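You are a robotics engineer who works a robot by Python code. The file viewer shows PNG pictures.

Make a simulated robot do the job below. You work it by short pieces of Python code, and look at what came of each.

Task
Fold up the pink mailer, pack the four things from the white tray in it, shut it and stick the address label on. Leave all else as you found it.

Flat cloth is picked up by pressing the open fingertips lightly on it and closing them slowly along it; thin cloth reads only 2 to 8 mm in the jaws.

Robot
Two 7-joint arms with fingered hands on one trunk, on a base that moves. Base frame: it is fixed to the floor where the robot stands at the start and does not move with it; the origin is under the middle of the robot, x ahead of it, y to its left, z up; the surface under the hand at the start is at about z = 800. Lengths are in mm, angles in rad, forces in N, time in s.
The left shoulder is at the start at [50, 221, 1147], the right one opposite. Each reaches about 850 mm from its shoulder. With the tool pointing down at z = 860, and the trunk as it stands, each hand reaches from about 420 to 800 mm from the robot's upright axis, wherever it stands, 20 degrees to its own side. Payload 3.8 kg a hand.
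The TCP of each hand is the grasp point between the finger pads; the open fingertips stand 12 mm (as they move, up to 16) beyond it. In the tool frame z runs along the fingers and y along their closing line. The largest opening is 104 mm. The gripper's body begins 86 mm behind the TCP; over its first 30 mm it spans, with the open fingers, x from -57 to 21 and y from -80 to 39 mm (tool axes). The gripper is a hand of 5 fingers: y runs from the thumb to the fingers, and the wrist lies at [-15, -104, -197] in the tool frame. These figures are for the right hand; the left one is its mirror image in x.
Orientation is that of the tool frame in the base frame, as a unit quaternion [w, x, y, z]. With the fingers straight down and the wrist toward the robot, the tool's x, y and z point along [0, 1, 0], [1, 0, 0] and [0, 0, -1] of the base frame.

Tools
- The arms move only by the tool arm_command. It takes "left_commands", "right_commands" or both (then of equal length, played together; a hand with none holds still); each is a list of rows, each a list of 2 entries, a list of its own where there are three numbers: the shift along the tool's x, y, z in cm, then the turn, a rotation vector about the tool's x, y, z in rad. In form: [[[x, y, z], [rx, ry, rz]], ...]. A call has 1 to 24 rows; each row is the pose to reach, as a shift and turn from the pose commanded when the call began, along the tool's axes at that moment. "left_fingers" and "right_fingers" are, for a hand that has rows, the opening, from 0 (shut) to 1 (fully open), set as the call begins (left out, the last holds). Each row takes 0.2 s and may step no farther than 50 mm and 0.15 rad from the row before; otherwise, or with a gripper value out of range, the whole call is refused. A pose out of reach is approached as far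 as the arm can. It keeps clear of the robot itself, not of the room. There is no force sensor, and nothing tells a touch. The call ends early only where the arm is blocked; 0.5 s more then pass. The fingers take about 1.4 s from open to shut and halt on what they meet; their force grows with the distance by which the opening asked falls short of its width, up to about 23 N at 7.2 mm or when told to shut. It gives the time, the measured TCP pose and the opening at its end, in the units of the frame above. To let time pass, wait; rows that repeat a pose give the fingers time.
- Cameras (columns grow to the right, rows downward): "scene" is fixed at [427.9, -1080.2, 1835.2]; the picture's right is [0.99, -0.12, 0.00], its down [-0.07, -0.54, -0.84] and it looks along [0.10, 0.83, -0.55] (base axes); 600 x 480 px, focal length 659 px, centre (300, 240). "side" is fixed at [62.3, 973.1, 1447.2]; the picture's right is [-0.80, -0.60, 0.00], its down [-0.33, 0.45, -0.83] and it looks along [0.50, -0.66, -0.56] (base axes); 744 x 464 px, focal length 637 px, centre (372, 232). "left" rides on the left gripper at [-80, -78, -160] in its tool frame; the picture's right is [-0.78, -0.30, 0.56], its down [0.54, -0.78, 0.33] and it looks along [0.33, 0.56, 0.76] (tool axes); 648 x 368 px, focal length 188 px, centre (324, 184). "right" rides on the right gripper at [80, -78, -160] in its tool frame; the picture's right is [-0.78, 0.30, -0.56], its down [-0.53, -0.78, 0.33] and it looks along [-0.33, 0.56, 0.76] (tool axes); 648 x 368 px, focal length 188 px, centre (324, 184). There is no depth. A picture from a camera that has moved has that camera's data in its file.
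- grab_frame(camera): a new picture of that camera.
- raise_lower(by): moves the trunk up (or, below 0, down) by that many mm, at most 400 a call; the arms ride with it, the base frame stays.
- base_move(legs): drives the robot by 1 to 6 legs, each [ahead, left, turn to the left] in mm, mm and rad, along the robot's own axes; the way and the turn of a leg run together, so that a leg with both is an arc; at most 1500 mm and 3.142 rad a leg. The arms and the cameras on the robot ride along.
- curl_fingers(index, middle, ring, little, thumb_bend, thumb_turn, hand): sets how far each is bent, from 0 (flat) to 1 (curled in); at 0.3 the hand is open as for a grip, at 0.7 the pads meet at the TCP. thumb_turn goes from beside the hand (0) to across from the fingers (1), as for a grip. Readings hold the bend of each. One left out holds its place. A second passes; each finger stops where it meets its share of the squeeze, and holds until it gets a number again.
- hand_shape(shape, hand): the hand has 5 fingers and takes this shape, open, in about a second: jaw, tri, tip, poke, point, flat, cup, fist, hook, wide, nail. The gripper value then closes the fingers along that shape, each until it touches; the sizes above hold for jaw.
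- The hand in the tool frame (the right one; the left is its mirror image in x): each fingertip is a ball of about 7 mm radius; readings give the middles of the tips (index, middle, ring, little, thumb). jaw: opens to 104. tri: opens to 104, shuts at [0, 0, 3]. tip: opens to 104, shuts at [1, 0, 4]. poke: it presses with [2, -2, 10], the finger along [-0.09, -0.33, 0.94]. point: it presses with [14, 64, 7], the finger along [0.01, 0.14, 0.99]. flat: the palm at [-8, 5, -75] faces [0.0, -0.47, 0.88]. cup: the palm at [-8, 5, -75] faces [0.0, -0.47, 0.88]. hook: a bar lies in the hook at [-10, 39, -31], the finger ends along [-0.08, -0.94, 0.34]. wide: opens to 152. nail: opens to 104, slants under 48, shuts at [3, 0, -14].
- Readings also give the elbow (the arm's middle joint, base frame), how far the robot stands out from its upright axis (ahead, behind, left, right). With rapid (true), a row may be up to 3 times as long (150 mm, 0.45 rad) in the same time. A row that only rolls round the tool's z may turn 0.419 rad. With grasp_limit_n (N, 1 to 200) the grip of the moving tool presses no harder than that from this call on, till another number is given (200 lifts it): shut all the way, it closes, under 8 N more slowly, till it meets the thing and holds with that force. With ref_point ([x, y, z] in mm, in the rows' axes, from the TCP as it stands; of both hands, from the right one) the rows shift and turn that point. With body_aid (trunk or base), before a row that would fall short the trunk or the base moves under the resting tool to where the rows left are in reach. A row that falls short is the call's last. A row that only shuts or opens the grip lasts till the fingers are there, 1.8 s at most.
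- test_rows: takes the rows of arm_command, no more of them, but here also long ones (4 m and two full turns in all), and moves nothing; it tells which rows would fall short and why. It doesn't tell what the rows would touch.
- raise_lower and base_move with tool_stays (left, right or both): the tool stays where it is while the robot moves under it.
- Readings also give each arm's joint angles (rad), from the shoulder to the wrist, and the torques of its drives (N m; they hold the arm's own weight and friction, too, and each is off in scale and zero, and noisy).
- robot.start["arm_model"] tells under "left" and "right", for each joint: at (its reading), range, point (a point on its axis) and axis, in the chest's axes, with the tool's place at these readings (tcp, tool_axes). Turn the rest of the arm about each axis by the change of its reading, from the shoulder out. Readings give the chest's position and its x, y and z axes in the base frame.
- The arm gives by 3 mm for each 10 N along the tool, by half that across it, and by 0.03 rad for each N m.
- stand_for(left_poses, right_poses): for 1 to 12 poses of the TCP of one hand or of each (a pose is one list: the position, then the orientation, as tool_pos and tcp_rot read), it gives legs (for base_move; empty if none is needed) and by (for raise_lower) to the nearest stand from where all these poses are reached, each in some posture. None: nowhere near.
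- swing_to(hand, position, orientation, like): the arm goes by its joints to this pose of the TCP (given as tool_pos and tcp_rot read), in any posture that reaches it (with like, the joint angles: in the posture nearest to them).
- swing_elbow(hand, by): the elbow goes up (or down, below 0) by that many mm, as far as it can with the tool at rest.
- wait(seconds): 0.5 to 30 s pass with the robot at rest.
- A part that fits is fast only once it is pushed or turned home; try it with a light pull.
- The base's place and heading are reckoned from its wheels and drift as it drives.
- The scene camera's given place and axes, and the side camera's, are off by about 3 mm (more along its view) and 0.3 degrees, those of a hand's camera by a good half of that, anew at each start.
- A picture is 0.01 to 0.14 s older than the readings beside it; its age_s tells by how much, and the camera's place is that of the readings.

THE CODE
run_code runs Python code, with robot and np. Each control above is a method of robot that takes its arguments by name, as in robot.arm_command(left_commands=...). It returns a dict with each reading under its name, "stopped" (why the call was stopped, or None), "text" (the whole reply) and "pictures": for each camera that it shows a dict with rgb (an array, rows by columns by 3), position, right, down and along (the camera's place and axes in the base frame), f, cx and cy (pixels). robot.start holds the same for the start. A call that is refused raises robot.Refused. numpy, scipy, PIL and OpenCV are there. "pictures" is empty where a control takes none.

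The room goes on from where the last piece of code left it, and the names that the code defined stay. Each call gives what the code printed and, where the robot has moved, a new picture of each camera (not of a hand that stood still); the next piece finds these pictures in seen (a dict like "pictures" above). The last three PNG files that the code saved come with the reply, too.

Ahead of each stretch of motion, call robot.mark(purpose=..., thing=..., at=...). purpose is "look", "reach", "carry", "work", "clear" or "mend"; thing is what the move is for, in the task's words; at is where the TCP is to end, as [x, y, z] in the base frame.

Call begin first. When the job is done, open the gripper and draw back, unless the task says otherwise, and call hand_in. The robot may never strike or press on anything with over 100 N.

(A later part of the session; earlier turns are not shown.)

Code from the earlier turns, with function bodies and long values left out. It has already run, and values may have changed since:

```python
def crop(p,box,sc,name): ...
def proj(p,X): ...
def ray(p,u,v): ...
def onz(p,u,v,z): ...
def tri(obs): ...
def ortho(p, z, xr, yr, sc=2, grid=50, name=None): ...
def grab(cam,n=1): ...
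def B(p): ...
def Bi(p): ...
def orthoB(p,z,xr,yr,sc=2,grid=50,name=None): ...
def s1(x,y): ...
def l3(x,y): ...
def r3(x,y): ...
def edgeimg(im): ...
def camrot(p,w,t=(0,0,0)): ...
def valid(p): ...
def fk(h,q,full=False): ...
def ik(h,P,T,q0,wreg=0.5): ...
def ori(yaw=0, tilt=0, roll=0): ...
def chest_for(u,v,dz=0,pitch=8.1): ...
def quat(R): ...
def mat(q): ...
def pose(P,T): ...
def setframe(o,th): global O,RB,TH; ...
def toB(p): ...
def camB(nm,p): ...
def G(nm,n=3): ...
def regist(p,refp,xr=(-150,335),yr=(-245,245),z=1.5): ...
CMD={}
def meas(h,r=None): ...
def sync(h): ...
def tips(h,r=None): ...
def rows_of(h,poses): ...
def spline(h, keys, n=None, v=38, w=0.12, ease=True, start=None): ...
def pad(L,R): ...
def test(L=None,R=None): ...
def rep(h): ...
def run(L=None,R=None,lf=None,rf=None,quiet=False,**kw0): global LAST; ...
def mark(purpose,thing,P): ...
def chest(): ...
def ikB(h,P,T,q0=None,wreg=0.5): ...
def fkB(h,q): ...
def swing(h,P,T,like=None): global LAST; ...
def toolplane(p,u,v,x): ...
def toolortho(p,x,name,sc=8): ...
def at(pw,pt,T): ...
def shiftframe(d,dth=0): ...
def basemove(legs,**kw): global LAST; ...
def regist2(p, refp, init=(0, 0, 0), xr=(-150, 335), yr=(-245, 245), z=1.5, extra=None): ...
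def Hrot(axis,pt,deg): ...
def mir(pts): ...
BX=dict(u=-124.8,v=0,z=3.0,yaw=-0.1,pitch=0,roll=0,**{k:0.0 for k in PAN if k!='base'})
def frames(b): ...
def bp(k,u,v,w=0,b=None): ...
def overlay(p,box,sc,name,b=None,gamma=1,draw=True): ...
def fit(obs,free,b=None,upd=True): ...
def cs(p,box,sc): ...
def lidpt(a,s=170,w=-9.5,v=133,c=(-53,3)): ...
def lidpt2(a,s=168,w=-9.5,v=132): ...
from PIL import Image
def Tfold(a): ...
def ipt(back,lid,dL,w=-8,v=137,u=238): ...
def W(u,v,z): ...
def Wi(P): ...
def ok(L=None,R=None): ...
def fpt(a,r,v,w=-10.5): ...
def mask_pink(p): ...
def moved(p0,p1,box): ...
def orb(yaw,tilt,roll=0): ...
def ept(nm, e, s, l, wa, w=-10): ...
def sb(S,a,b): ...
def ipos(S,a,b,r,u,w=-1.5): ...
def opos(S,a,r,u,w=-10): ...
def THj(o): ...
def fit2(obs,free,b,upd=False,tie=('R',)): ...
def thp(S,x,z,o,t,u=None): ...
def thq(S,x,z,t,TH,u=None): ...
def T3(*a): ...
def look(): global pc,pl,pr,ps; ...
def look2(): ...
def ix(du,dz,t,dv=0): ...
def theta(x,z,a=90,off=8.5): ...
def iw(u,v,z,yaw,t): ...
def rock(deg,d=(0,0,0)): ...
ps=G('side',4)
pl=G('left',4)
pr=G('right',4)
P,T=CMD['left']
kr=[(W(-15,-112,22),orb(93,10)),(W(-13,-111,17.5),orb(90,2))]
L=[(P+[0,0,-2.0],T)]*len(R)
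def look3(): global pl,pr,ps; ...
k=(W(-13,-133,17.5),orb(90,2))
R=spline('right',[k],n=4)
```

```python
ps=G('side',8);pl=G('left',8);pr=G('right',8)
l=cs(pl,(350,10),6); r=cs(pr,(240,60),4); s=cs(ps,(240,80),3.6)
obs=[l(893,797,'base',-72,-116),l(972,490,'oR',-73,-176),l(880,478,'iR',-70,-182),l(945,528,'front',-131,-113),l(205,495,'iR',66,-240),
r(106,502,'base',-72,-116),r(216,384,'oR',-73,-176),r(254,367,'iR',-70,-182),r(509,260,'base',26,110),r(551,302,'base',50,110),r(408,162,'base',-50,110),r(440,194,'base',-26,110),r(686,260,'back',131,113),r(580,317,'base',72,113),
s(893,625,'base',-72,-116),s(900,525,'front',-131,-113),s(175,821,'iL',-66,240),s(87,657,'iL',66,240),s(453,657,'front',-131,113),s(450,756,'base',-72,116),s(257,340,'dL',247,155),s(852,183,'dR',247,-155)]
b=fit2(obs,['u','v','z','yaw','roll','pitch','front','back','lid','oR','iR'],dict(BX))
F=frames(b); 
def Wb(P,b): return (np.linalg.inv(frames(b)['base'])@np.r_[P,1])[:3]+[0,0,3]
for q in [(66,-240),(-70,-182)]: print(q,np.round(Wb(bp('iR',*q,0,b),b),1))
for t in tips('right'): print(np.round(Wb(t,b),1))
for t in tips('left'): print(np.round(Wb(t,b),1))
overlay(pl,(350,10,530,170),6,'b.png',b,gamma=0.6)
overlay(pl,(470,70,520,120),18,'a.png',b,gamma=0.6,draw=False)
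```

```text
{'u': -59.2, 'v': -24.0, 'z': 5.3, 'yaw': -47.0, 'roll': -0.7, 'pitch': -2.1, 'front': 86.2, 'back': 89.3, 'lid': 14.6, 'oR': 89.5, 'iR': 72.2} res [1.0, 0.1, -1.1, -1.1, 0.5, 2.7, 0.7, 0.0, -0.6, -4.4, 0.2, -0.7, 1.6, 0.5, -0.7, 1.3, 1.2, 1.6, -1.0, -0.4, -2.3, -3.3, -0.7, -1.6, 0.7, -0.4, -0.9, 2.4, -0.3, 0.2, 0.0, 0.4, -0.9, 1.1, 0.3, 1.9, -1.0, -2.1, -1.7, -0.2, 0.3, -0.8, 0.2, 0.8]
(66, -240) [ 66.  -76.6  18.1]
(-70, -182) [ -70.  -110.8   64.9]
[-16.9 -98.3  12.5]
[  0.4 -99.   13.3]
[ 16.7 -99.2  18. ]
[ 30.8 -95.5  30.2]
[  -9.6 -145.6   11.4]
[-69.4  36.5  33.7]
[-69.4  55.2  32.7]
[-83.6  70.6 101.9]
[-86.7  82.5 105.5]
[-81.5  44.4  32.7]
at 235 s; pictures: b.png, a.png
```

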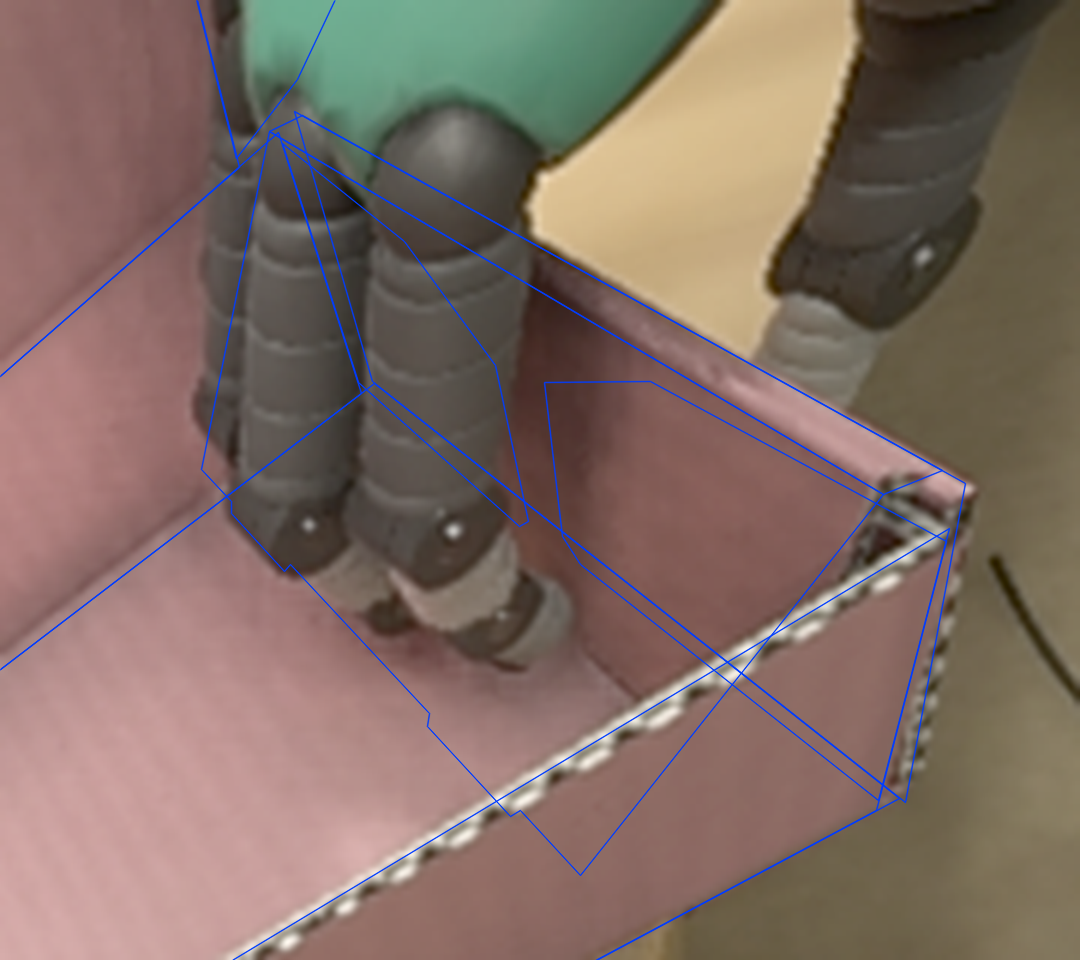

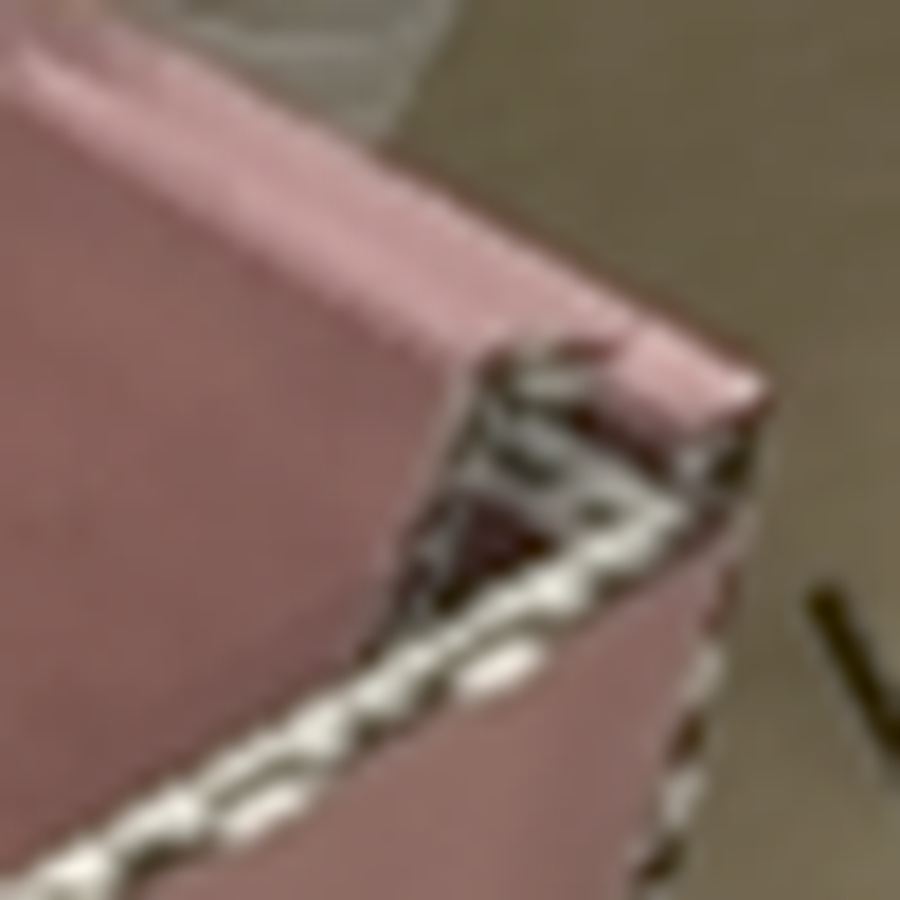

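```python
def foot(p,x,y,b):
    d=ray(p,x,y); A=Wb(p['position'],b); Bv=Wb(p['position']+d,b)-A
    t=(5.5-A[2])/Bv[2]; return np.round(A+t*Bv,1)
print(foot(pl,350+585/6,10+655/6,b),foot(pl,350+640/6,10+700/6,b))
k=(W(-13,-140,17.5),orb(89,2))
R=spline('right',[k],n=4)
mark('work','right inner wall of the pink mailer',k[0]); print(ok(R=R))
run(R=R); rep('left')
for h in ['left','right']: print(np.round([Wi(t) for t in tips(h)],1))
look3()
```

```text
[ -23.  -102.7    5.5] [ -36.7 -103.1    5.5]
True
EXTRA ["right joints allow a turn about the tool's z of: [2.618, -0.175]"]
right P [-160.2 -104.7   21.9] err [-0.6  4.4  4.4] rot [ 0.008 -0.002  0.009] w 32.4 elbow [-362. -426.  409.]
   q [1.665, 0.836, -2.238, 1.913, 0.679, -0.379, 0.918] tau [11.39, 5.22, 1.74, -0.47, 0.19, -1.55, -0.07]
   tips tool [[7.3, 22.7, 4.5], [-11.6, 22.7, 4.1], [-27.4, 22.4, -0.3], [-42.6, 25.7, -11.6], [0.4, -23.5, 3.3]]
   index [-149.   -83.5   18.4] thumb [-177.  -120.9   17.6]
left P [-76.9  58.   40. ] err [-4.9 -6.5 -1. ] rot [-0.009  0.004 -0.014] w 0.0 elbow [-322.  364.  412.]
   q [1.658, 0.595, -2.149, 1.58, 1.265, -0.342, 0.447] tau [19.83, 6.11, 3.58, -7.8, -1.95, -0.86, -0.5]
   tips tool [[-9.3, 4.4, 2.9], [9.4, 4.8, 4.0], [25.2, -3.8, -66.0], [37.2, -6.4, -69.8], [-1.1, -7.5, 3.1]]
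   index [-80.4  48.3  37.4] thumb [-82.8  62.5  36.6]
[[-67.8  27.6  37.4]
 [-67.1  46.2  36.1]
 [-78.1  62.8 105.6]
 [-80.7  74.9 109.1]
 [-79.5  35.9  36.6]]
[[ -23.7 -114.3   18.4]
 [  -4.8 -114.5   18.7]
 [  11.1 -115.1   23. ]
 [  26.3 -112.5   34.4]
 [ -17.2 -160.6   17.6]]
at 236 s; pictures: scene, right, side, a.png, b.png, c.png
```

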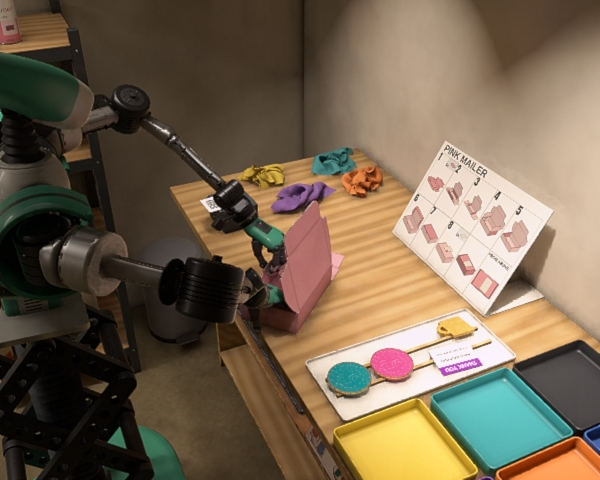

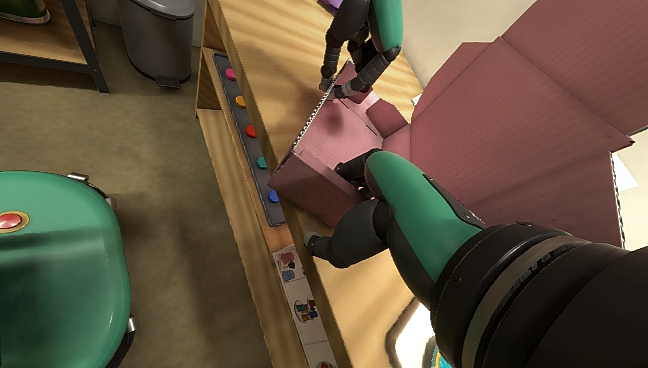

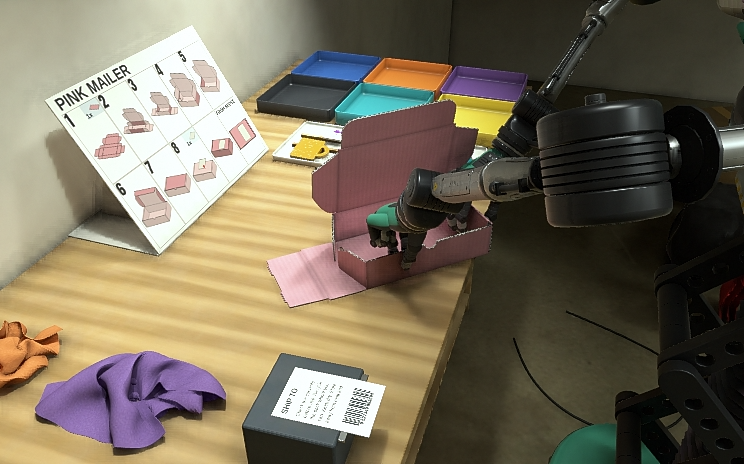

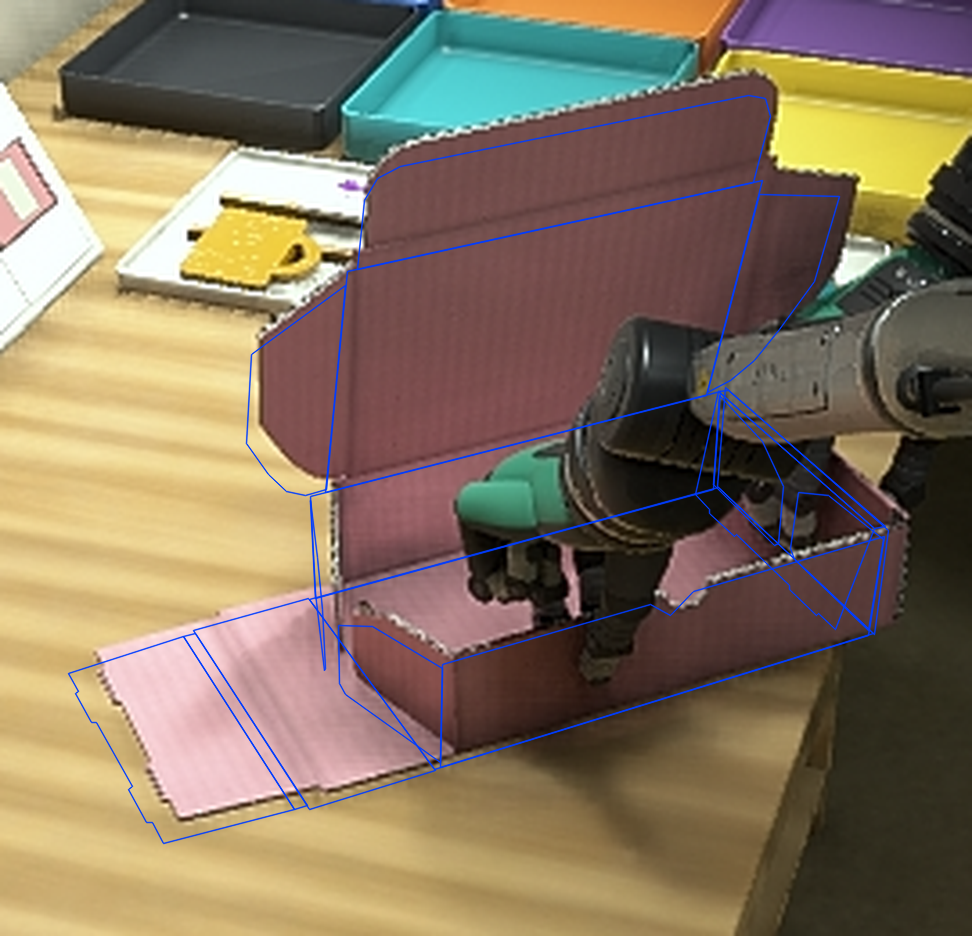

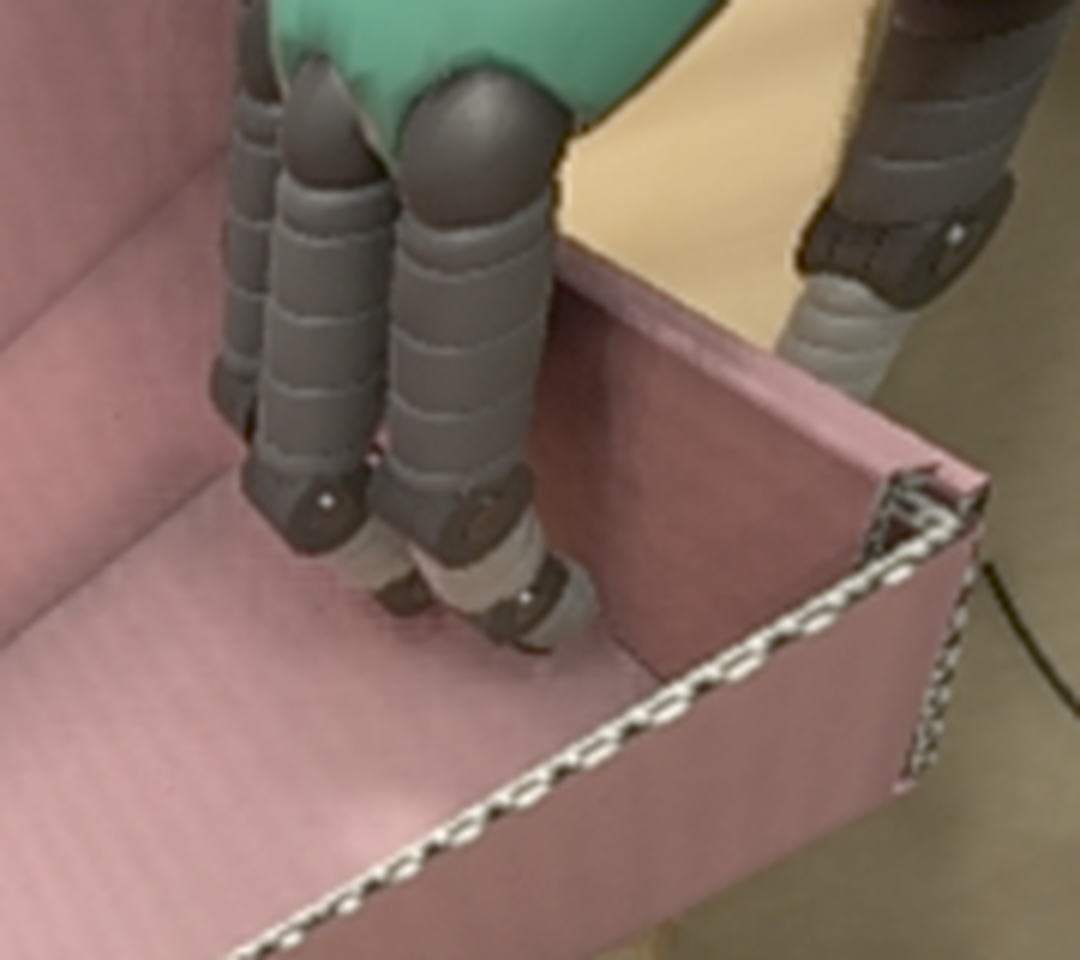

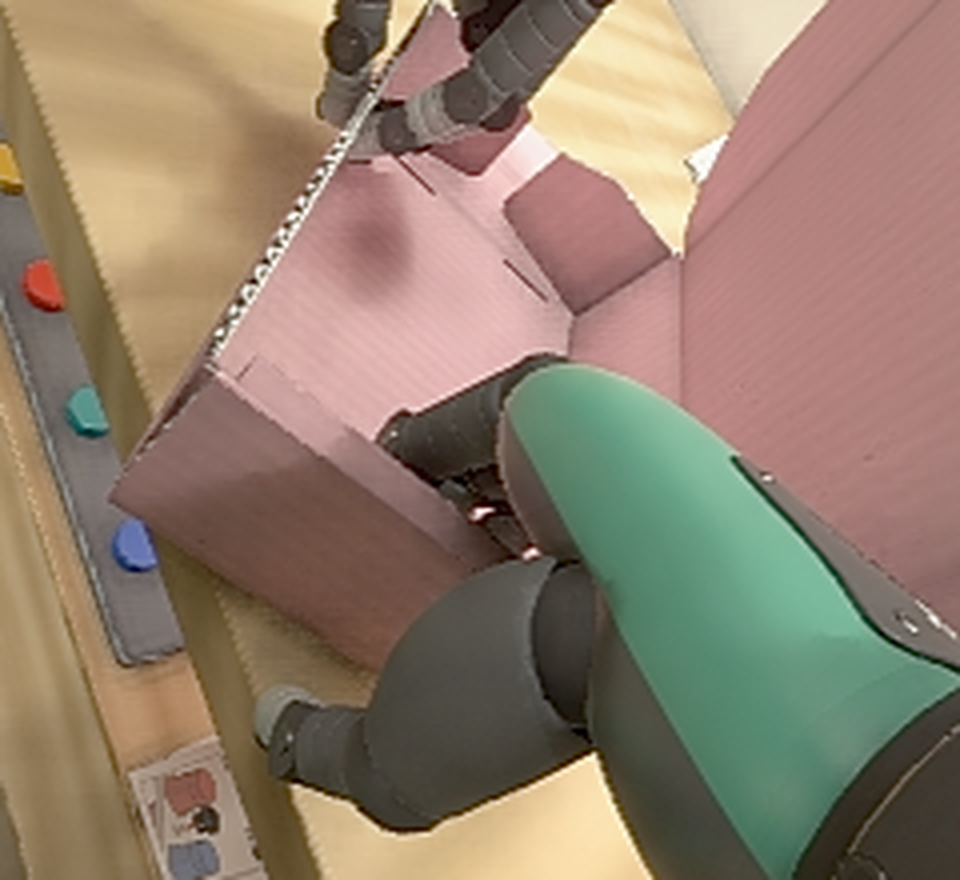

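```python
ps=G('side',8);pl=G('left',8);pr=G('right',8)
l=cs(pl,(350,10),6); r=cs(pr,(240,60),4); s=cs(ps,(240,80),3.6)
obs=[l(905,790,'base',-72,-116),l(987,483,'oR',-73,-176),l(885,472,'iR',-70,-182),l(957,520,'front',-131,-113),
r(110,497,'base',-72,-116),r(218,370,'oR',-73,-176),r(256,355,'iR',-70,-182),r(505,259,'base',26,110),r(547,301,'base',50,110),r(400,156,'base',-50,110),r(436,193,'base',-26,110),r(680,256,'back',131,113),r(574,315,'base',72,113),
s(897,621,'base',-72,-116),s(904,522,'front',-131,-113),s(181,818,'iL',-66,240),s(95,654,'iL',66,240),s(457,655,'front',-131,113),s(455,752,'base',-72,116),s(261,335,'dL',247,155),s(857,178,'dR',247,-155)]
b=fit2(obs,['u','v','z','yaw','roll','pitch','front','back','lid','oR'],dict(b,iR=89,sR=89))
for t in tips('right'): print(np.round(Wb(t,b),1))
print(np.round(Wb(tips('left')[4],b),1))
print(foot(pl,350+610/6,10+638/6,b),foot(pl,350+660/6,10+682/6,b))
overlay(pl,(410,60,520,160),10,'b.png',b,gamma=0.6)
overlay(pl,(410,60,520,160),10,'a.png',b,gamma=0.6,draw=False)
overlay(ps,(420,190,500,265),11,'c.png',b,gamma=0.55,draw=False)
```

```text
{'u': -60.6, 'v': -27.9, 'z': 7.0, 'yaw': -47.6, 'roll': -1.7, 'pitch': -0.9, 'front': 86.2, 'back': 89.2, 'lid': 14.2, 'oR': 89.2} res [0.4, -0.9, -0.7, -2.3, 1.4, 3.8, 0.9, -0.4, 0.7, -0.9, 2.0, 0.3, -1.4, 1.5, 1.5, 1.6, -0.6, -0.7, -1.5, -1.3, -0.8, -1.1, 1.2, -1.0, 0.2, 2.2, -0.0, -0.2, 0.2, 0.1, -1.4, 1.5, -0.0, 1.0, -1.5, -1.5, -2.2, 0.2, -0.2, 0.1, 0.5, -0.3]
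[ -18.8 -103.1   11. ]
[   0.1 -102.3   11.7]
[  15.8 -102.3   16.3]
[ 30.8 -99.2  28. ]
[ -10.  -148.9    9. ]
[-82.3  43.7  32.6]
[ -25.3 -104.5    5.5] [ -37.8 -104.6    5.5]
at 236 s; pictures: b.png, a.png, c.png
```

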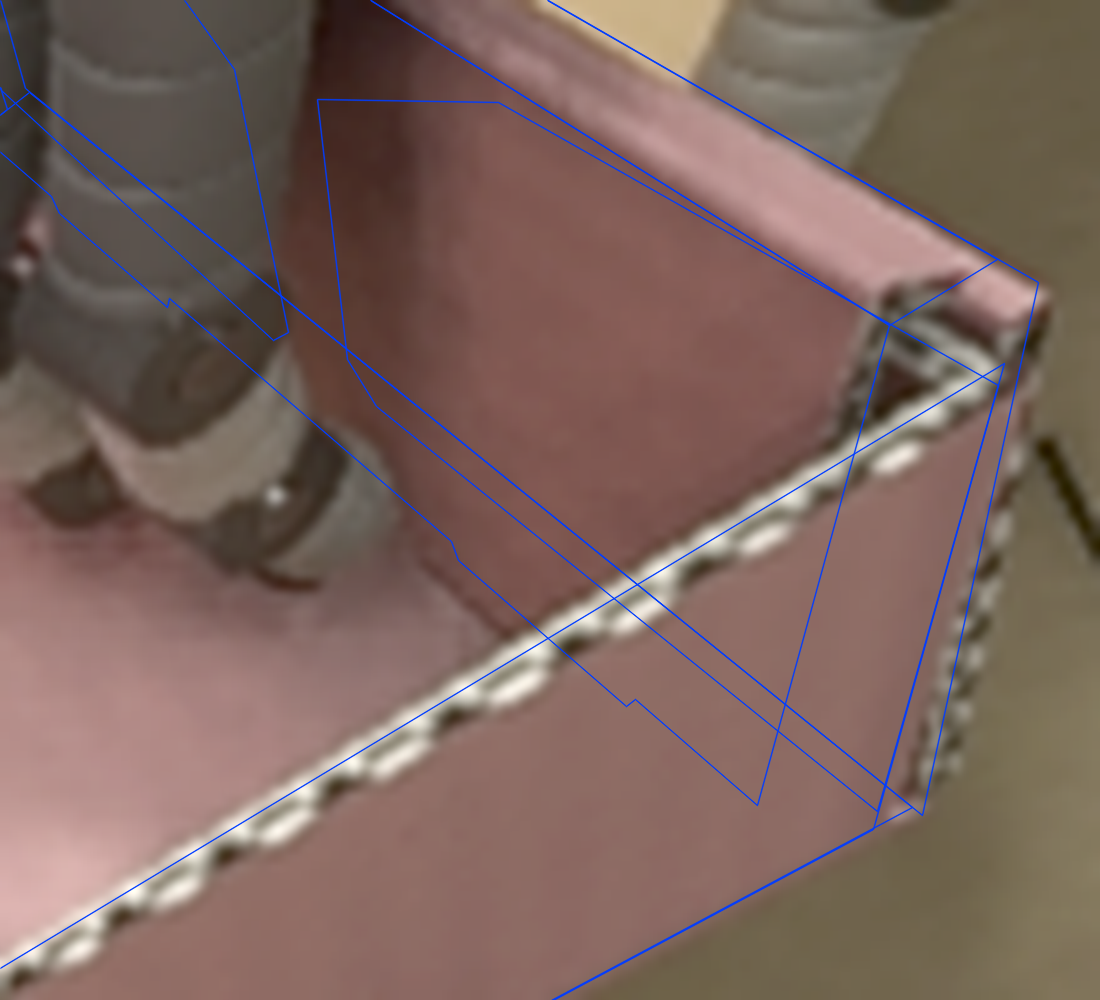

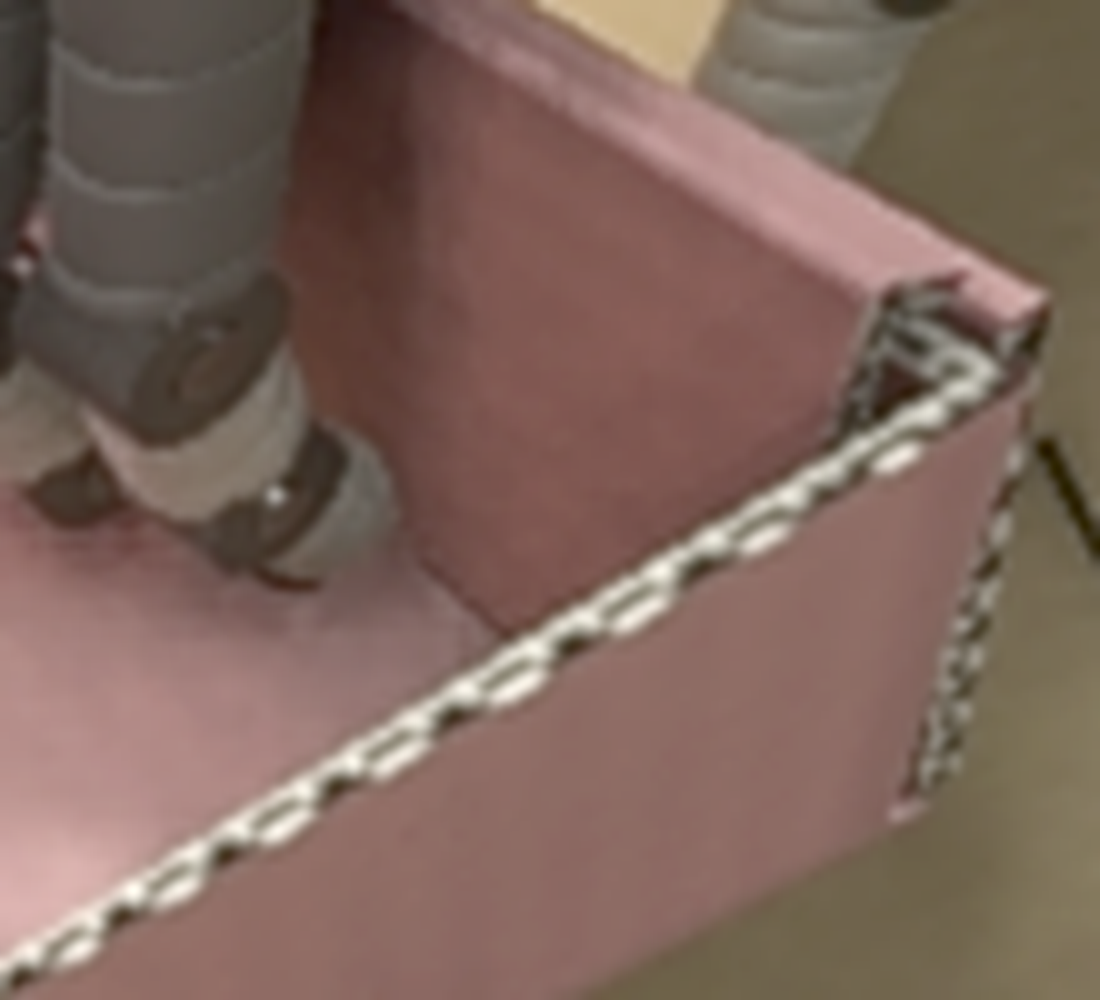

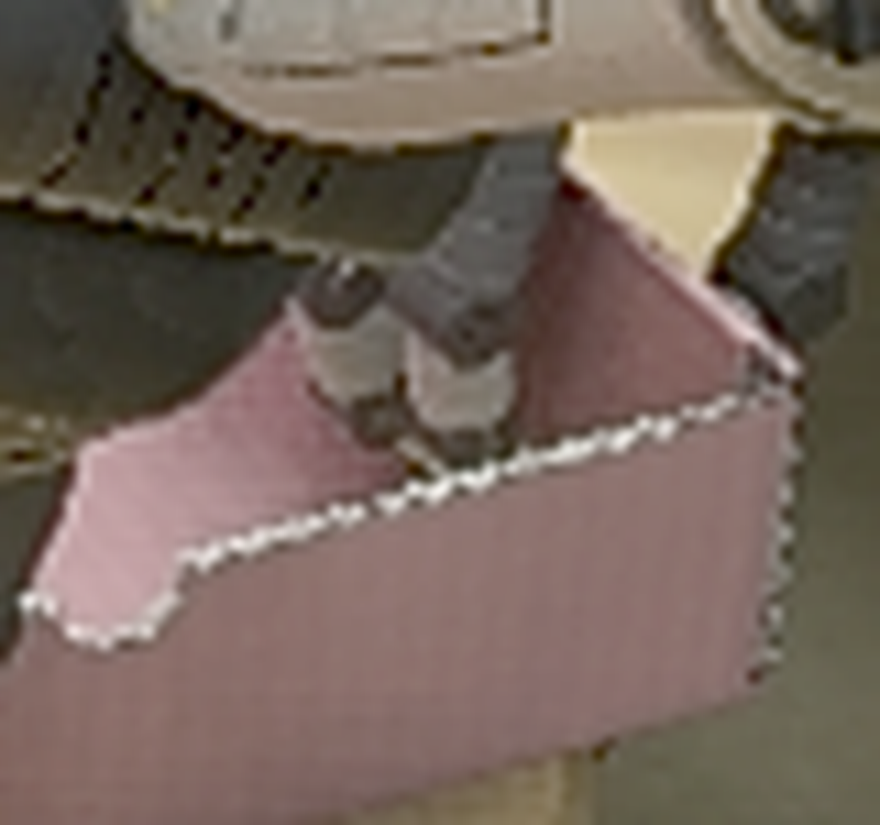

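```python
k=(W(-13,-144.5,18),orb(89,2))
run(R=spline('right',[k],n=3)); rep('left')
ps=G('side',6);pl=G('left',6);pr=G('right',6)
overlay(pl,(410,60,520,160),10,'a.png',gamma=0.6,draw=False)
tR=tips('right'); tL=tips('left'); print('finger to left grip',np.round((Wi(tR[1])-Wi(tL[4])),1))
overlay(pr,(240,60,480,280),4,'c.png',gamma=0.6,draw=False)
```

```text
EXTRA ["right joints allow a turn about the tool's z of: [2.618, -0.175]"]
right P [-160.2 -107.6   22.9] err [2.5 4.8 4.9] rot [ 0.008 -0.002  0.011] w 32.9 elbow [-363. -428.  411.]
   q [1.665, 0.848, -2.239, 1.923, 0.672, -0.379, 0.915] tau [10.69, 6.07, 0.11, -0.96, 0.29, -1.91, -0.12]
   tips tool [[6.7, 23.7, 3.7], [-11.6, 22.7, 4.1], [-27.7, 23.4, 0.8], [-42.6, 25.7, -11.6], [0.4, -23.5, 3.3]]
   index [-148.1  -86.    20.2] thumb [-177.1 -123.7   18.6]
left P [-77.2  56.7  42.5] err [-5.3 -7.8  1.5] rot [-0.011  0.003 -0.014] w 0.0 elbow [-322.  364.  412.]
   q [1.658, 0.593, -2.147, 1.58, 1.264, -0.342, 0.449] tau [20.53, 7.26, 3.4, -8.93, -2.32, -1.17, -0.63]
   tips tool [[-9.3, 4.4, 2.9], [8.9, 5.8, 4.5], [25.2, -3.8, -66.0], [37.2, -6.4, -69.8], [-2.1, -6.7, 1.8]]
   index [-80.7  46.9  39.9] thumb [-83.3  59.9  40.5]
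finger to left grip [  75.2 -150.2  -20.7]
at 237 s; pictures: scene, right, side, a.png, c.png
```

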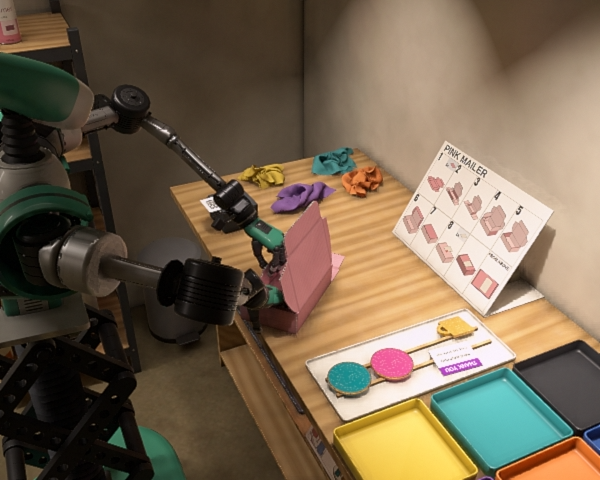

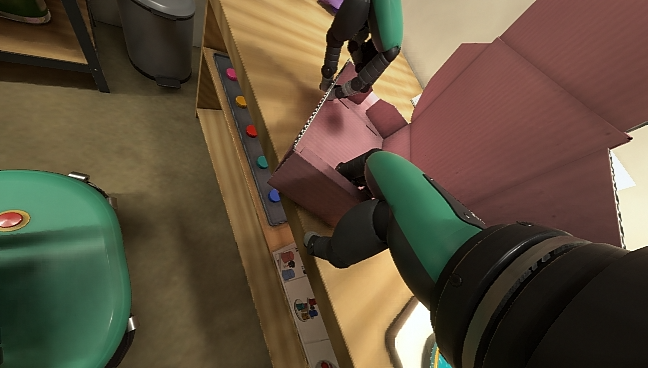

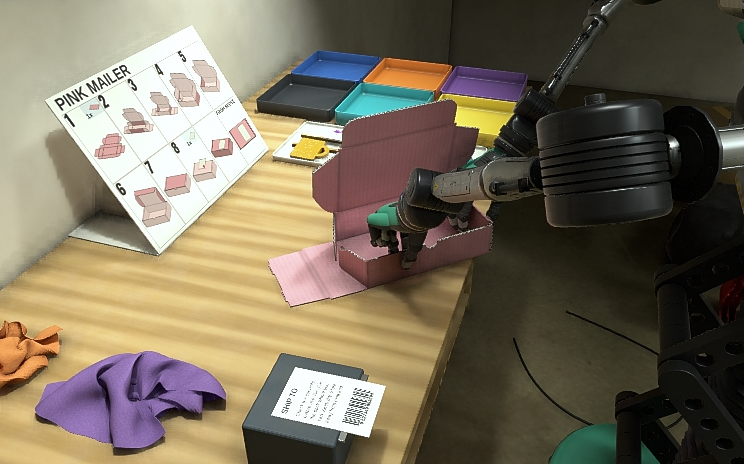

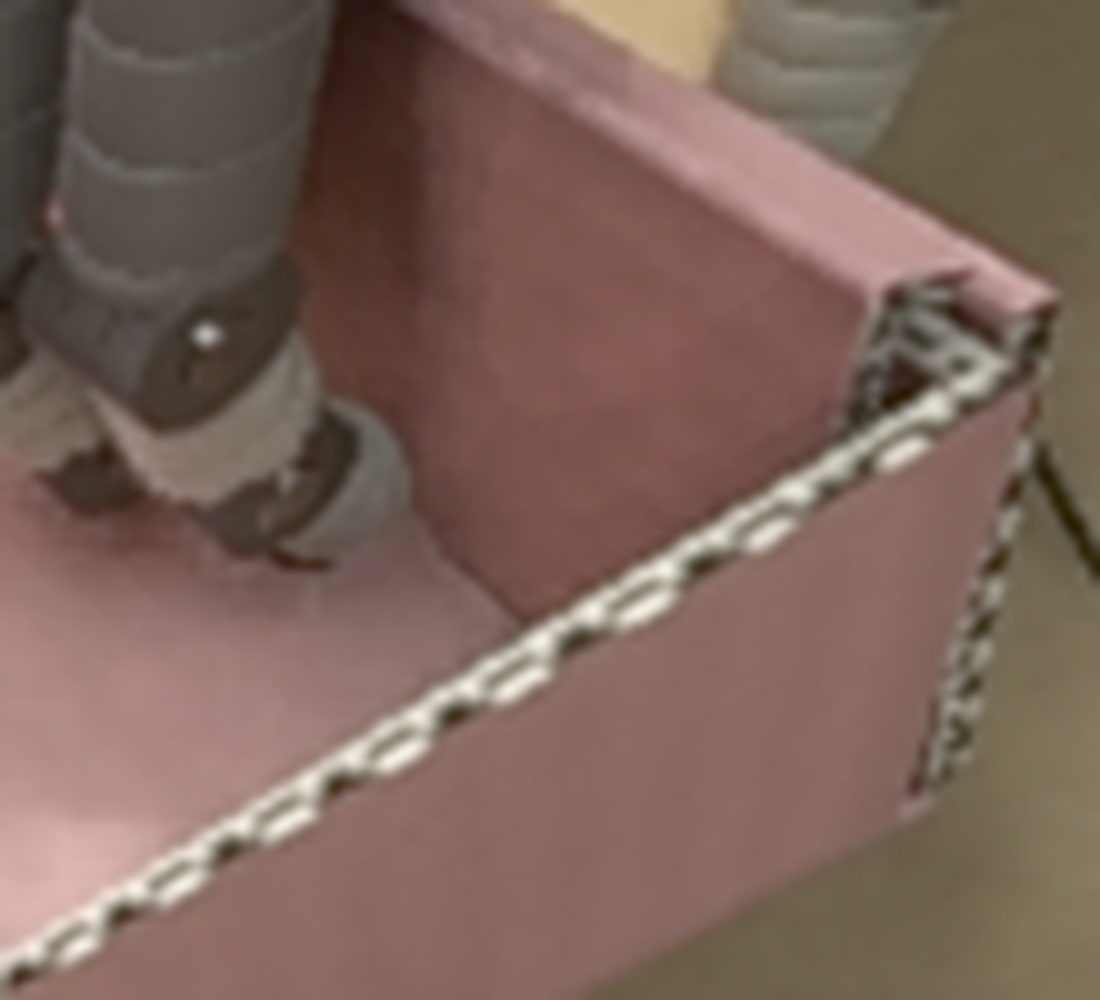

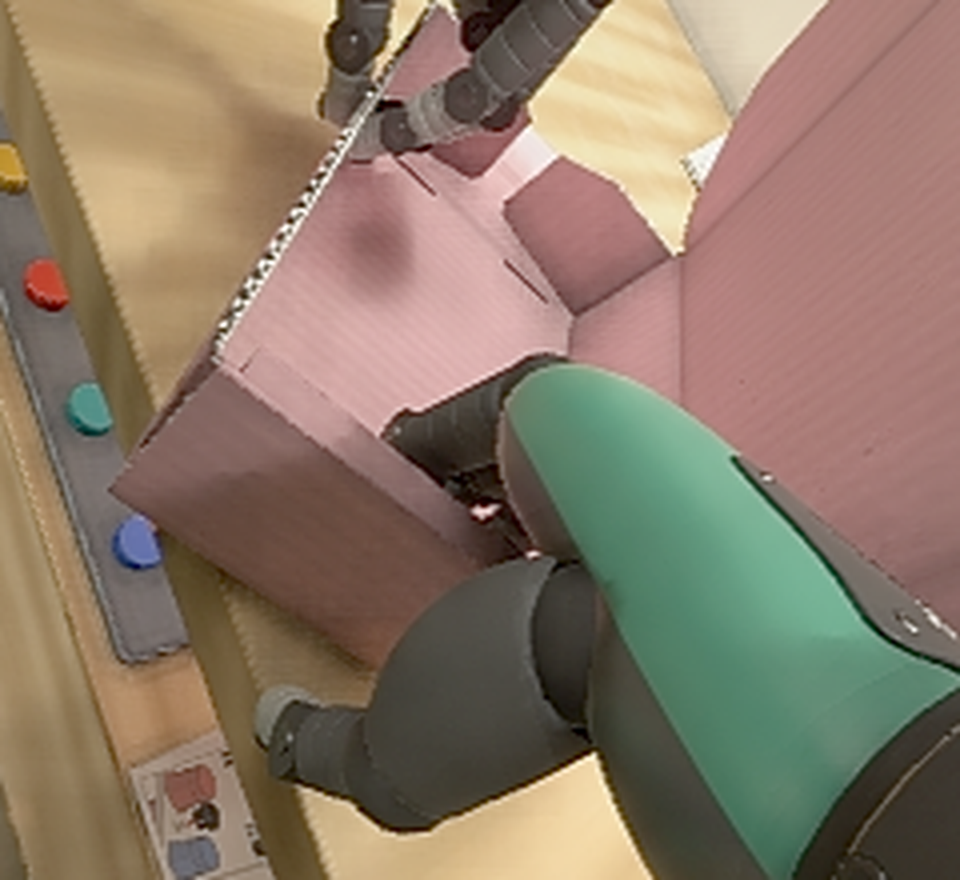

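```python
k=(W(-13,-121,18.5),orb(89,2))
run(R=spline('right',[k],n=5)); rep('left')
ps=G('side',6);pl=G('left',6);pr=G('right',6)
overlay(pl,(410,60,520,160),10,'a.png',gamma=0.6,draw=False)
tR=tips('right'); tL=tips('left'); print('finger to left grip',np.round((Wi(tR[1])-Wi(tL[4])),1))
overlay(pr,(240,60,480,280),4,'c.png',gamma=0.6,draw=False)
overlay(ps,(240,80,510,340),3.6,'b.png')
```

```text
EXTRA ["right joints allow a turn about the tool's z of: [2.793, -0.175]"]
right P [-147.4  -94.6   19.9] err [-1.2  1.1  1.4] rot [ 0.001  0.002 -0.002] w 29.6 elbow [-355. -414.  409.]
   q [1.662, 0.78, -2.231, 1.862, 0.721, -0.38, 0.913] tau [15.53, 1.42, 8.33, 0.29, -0.12, 0.11, 0.09]
   tips tool [[4.3, 19.2, 3.8], [-12.0, 18.8, 2.7], [-27.0, 23.3, -0.4], [-42.6, 25.7, -11.6], [0.4, -23.5, 3.3]]
   index [-136.5  -78.    16.8] thumb [-164.5 -110.5   15.8]
left P [-74.   63.5  41.4] err [-2.1 -1.   0.4] rot [-0.001  0.002 -0.007] w 0.0 elbow [-324.  364.  413.]
   q [1.66, 0.599, -2.15, 1.574, 1.267, -0.346, 0.442] tau [17.53, 1.33, 4.92, -2.18, -0.64, 0.25, -0.06]
   tips tool [[-9.3, 4.4, 2.9], [9.2, 5.1, 2.8], [25.2, -3.8, -66.0], [37.2, -6.4, -69.8], [-0.3, -6.9, 3.1]]
   index [-77.5  53.8  38.7] thumb [-79.   68.1  38.1]
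finger to left grip [  78.5 -145.   -20.2]
at 239 s; pictures: scene, right, left, side, a.png, c.png, b.png
```

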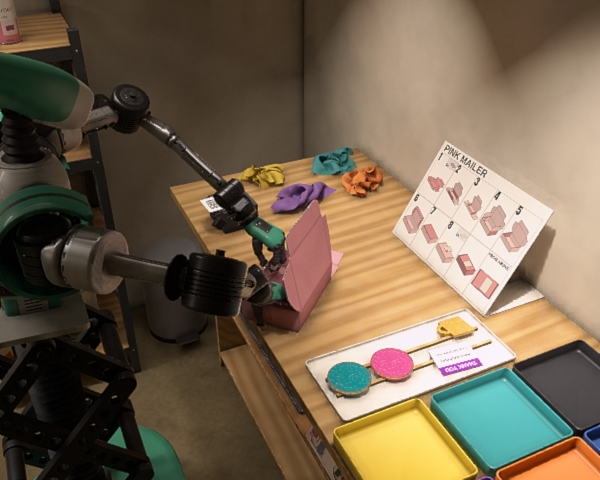

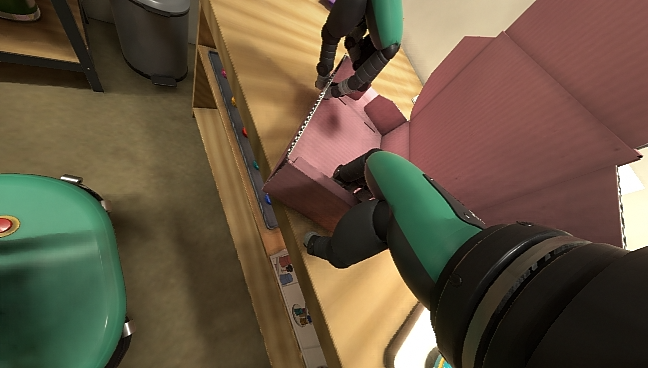

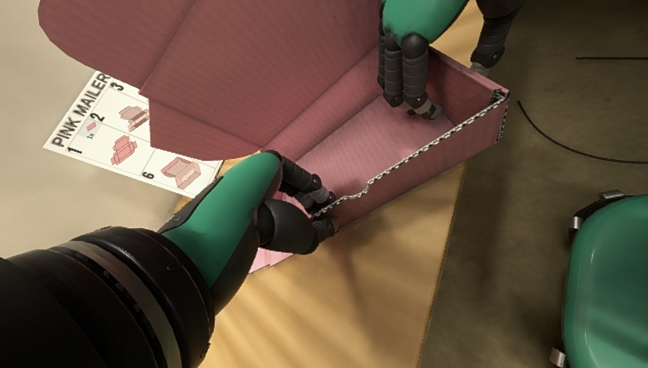

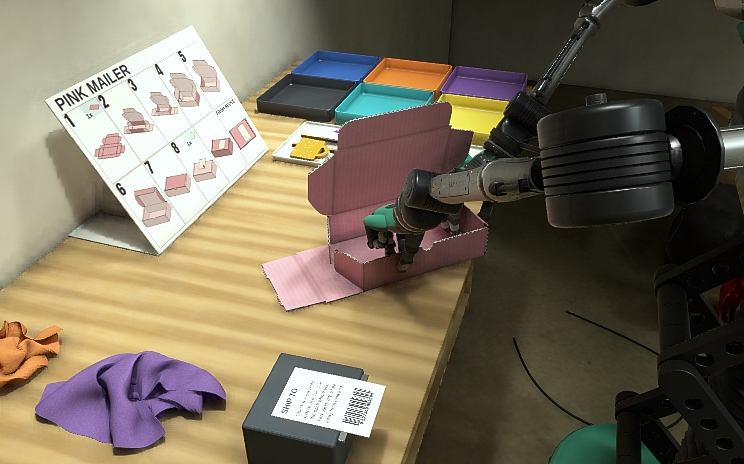

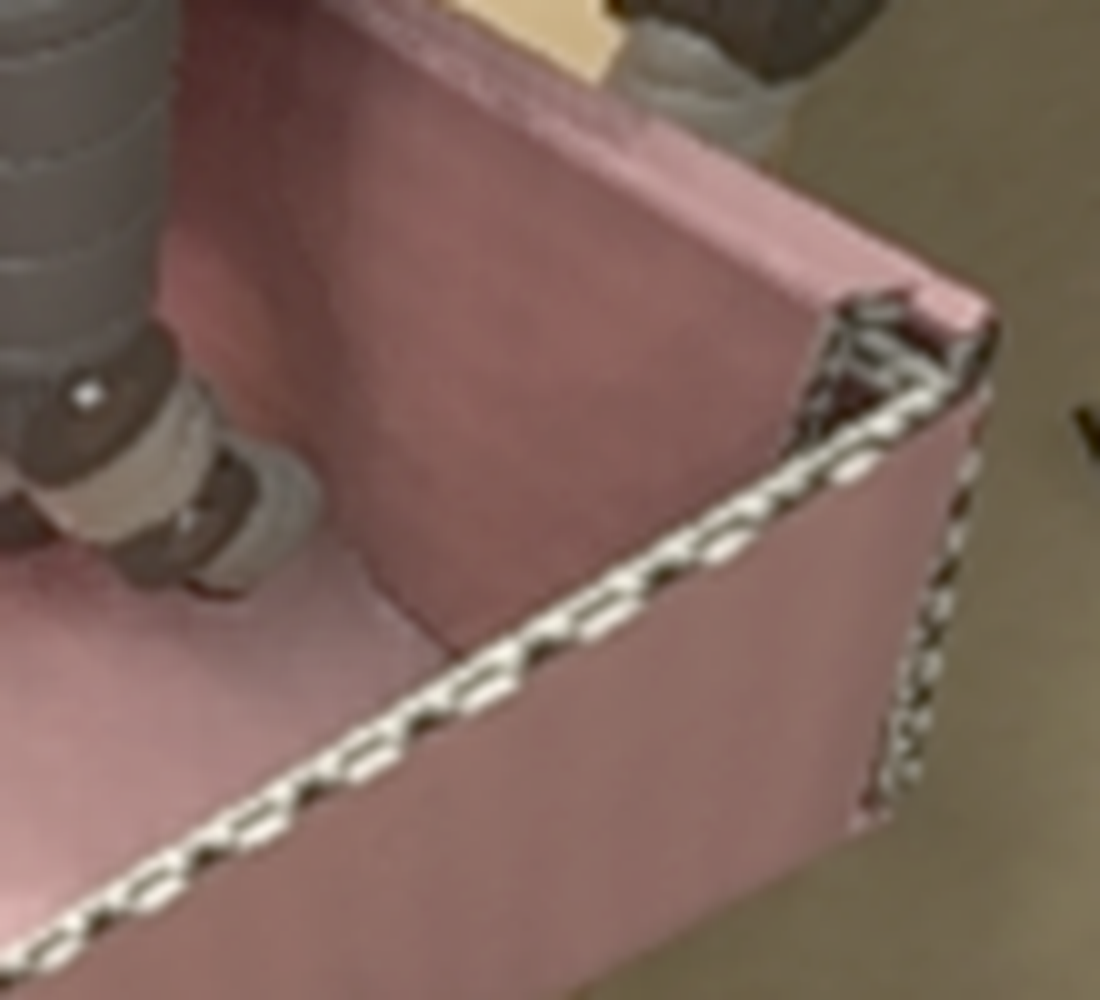

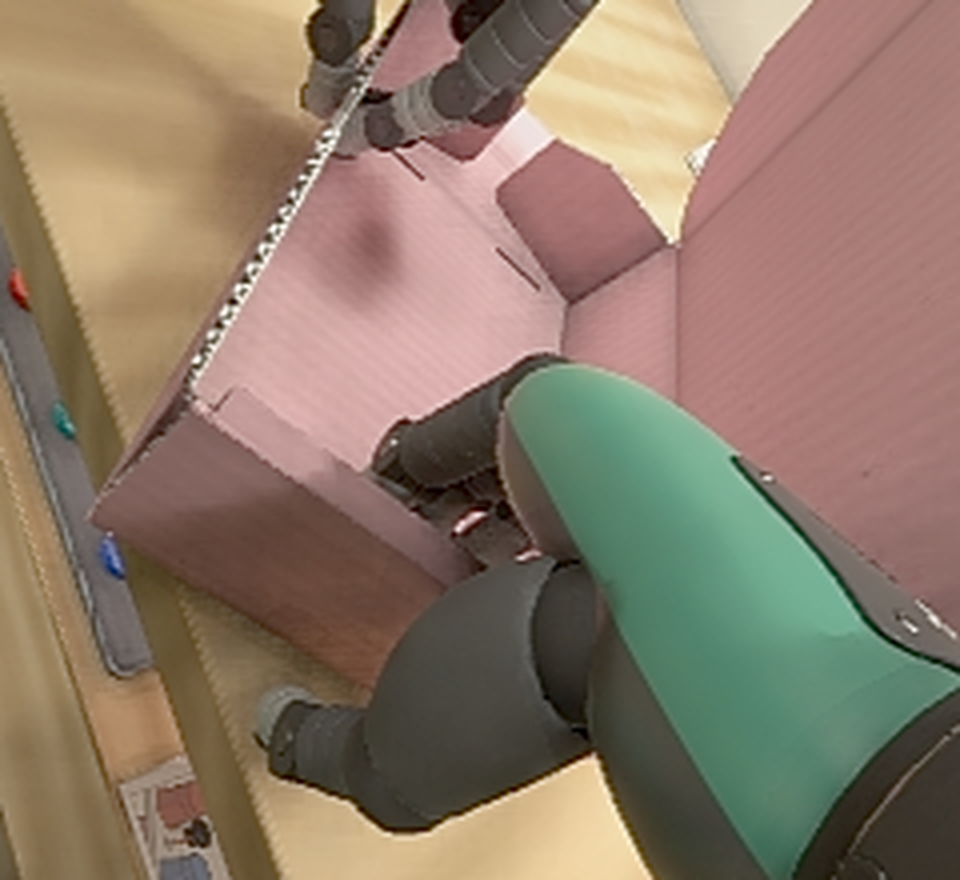

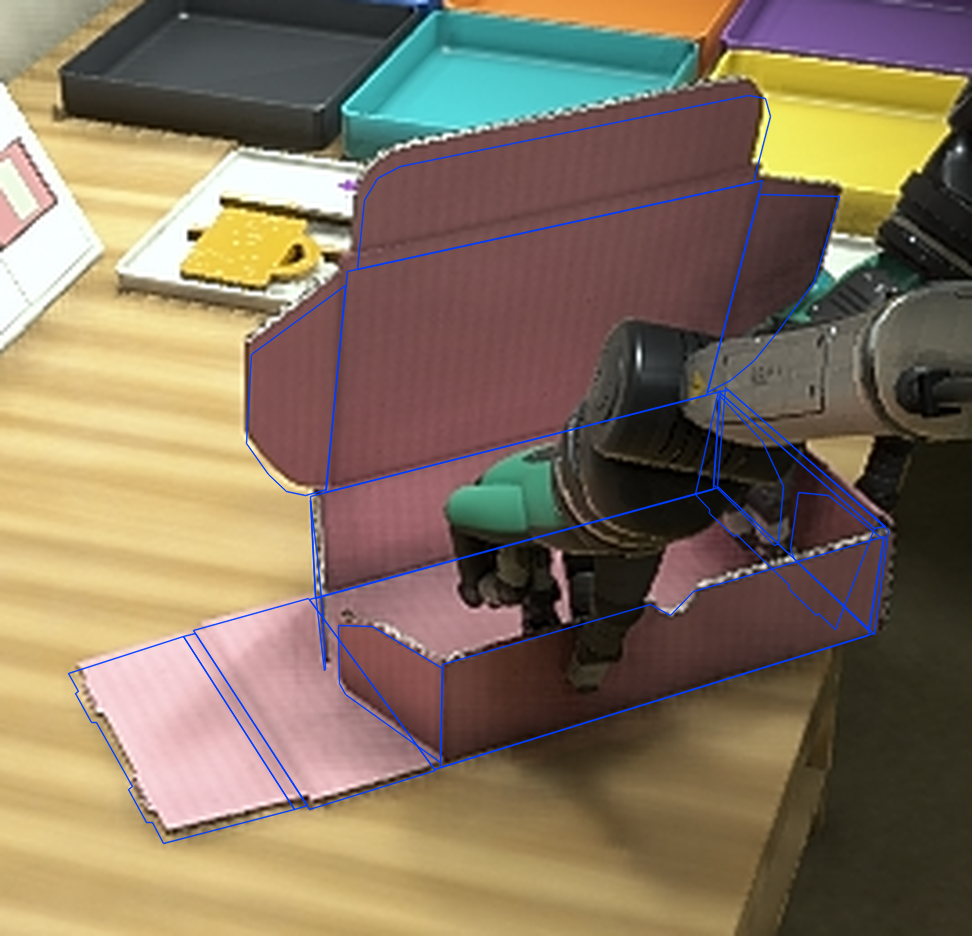

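```python
l=cs(pl,(410,60),10); r=cs(pr,(240,60),4); s=cs(ps,(240,80),3.6)
obs=[l(862,822,'base',-72,-116),l(997,316,'oR',-73,-176),l(830,312,'iR',-70,-182),l(950,380,'front',-131,-113),
r(90,518,'base',-72,-116),r(194,402,'oR',-73,-176),r(234,388,'iR',-70,-182),r(498,248,'base',26,110),r(540,290,'base',50,110),r(393,148,'base',-50,110),r(425,180,'base',-26,110),r(675,246,'back',131,113),r(568,302,'base',72,113),
s(883,628,'base',-72,-116),s(888,530,'front',-131,-113),s(169,829,'iL',-66,240),s(77,667,'iL',66,240),s(446,660,'front',-131,113),s(443,761,'base',-72,116),s(248,342,'dL',247,155),s(839,186,'dR',247,-155)]
b=fit2(obs,['u','v','z','yaw','roll','pitch','front','back','lid','oR'],dict(b,iR=89,sR=89))
for t in tips('right'): print(np.round(Wb(t,b),1))
print(np.round(Wb(tips('left')[4],b),1))
print(foot(pl,410+380/10,60+590/10,b),foot(pl,410+455/10,60+655/10,b))
pl=G('left',20)
overlay(pl,(425,95,465,135),24,'a.png',b,gamma=0.6,draw=False)
im=np.array(Image.open('a.png')).astype(float); lo,hi=np.percentile(im[300:800,400:900],[1,99]); Image.fromarray(np.clip((im-lo)/(hi-lo)*255,0,255).astype(np.uint8)).save('a.png')
```

```text
{'u': -54.9, 'v': -22.1, 'z': 4.2, 'yaw': -46.3, 'roll': -0.8, 'pitch': -1.2, 'front': 86.1, 'back': 88.5, 'lid': 14.8, 'oR': 89.1} res [0.8, -1.3, -1.0, -1.6, 1.5, 2.9, 0.3, -0.1, 1.2, -1.1, 2.1, 0.5, -1.6, 0.9, 1.2, 1.6, -0.7, -0.6, -2.6, -2.3, -0.6, -0.7, 1.3, -0.9, -0.1, 2.7, -0.3, 0.1, 0.8, 0.1, -1.2, 1.1, 0.3, 0.3, -1.0, -0.8, -1.9, 0.1, 0.0, -0.3, 0.6, -0.1]
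[-16.1 -97.8  13.9]
[  0.1 -98.1  15.3]
[ 15.  -93.7  18.8]
[ 30.4 -91.7  30.4]
[ -11.9 -140.4   12.4]
[-82.6  44.4  35.8]
[ -26.2 -103.     5.5] [ -37.7 -103.1    5.5]
at 239 s; pictures: a.png
```

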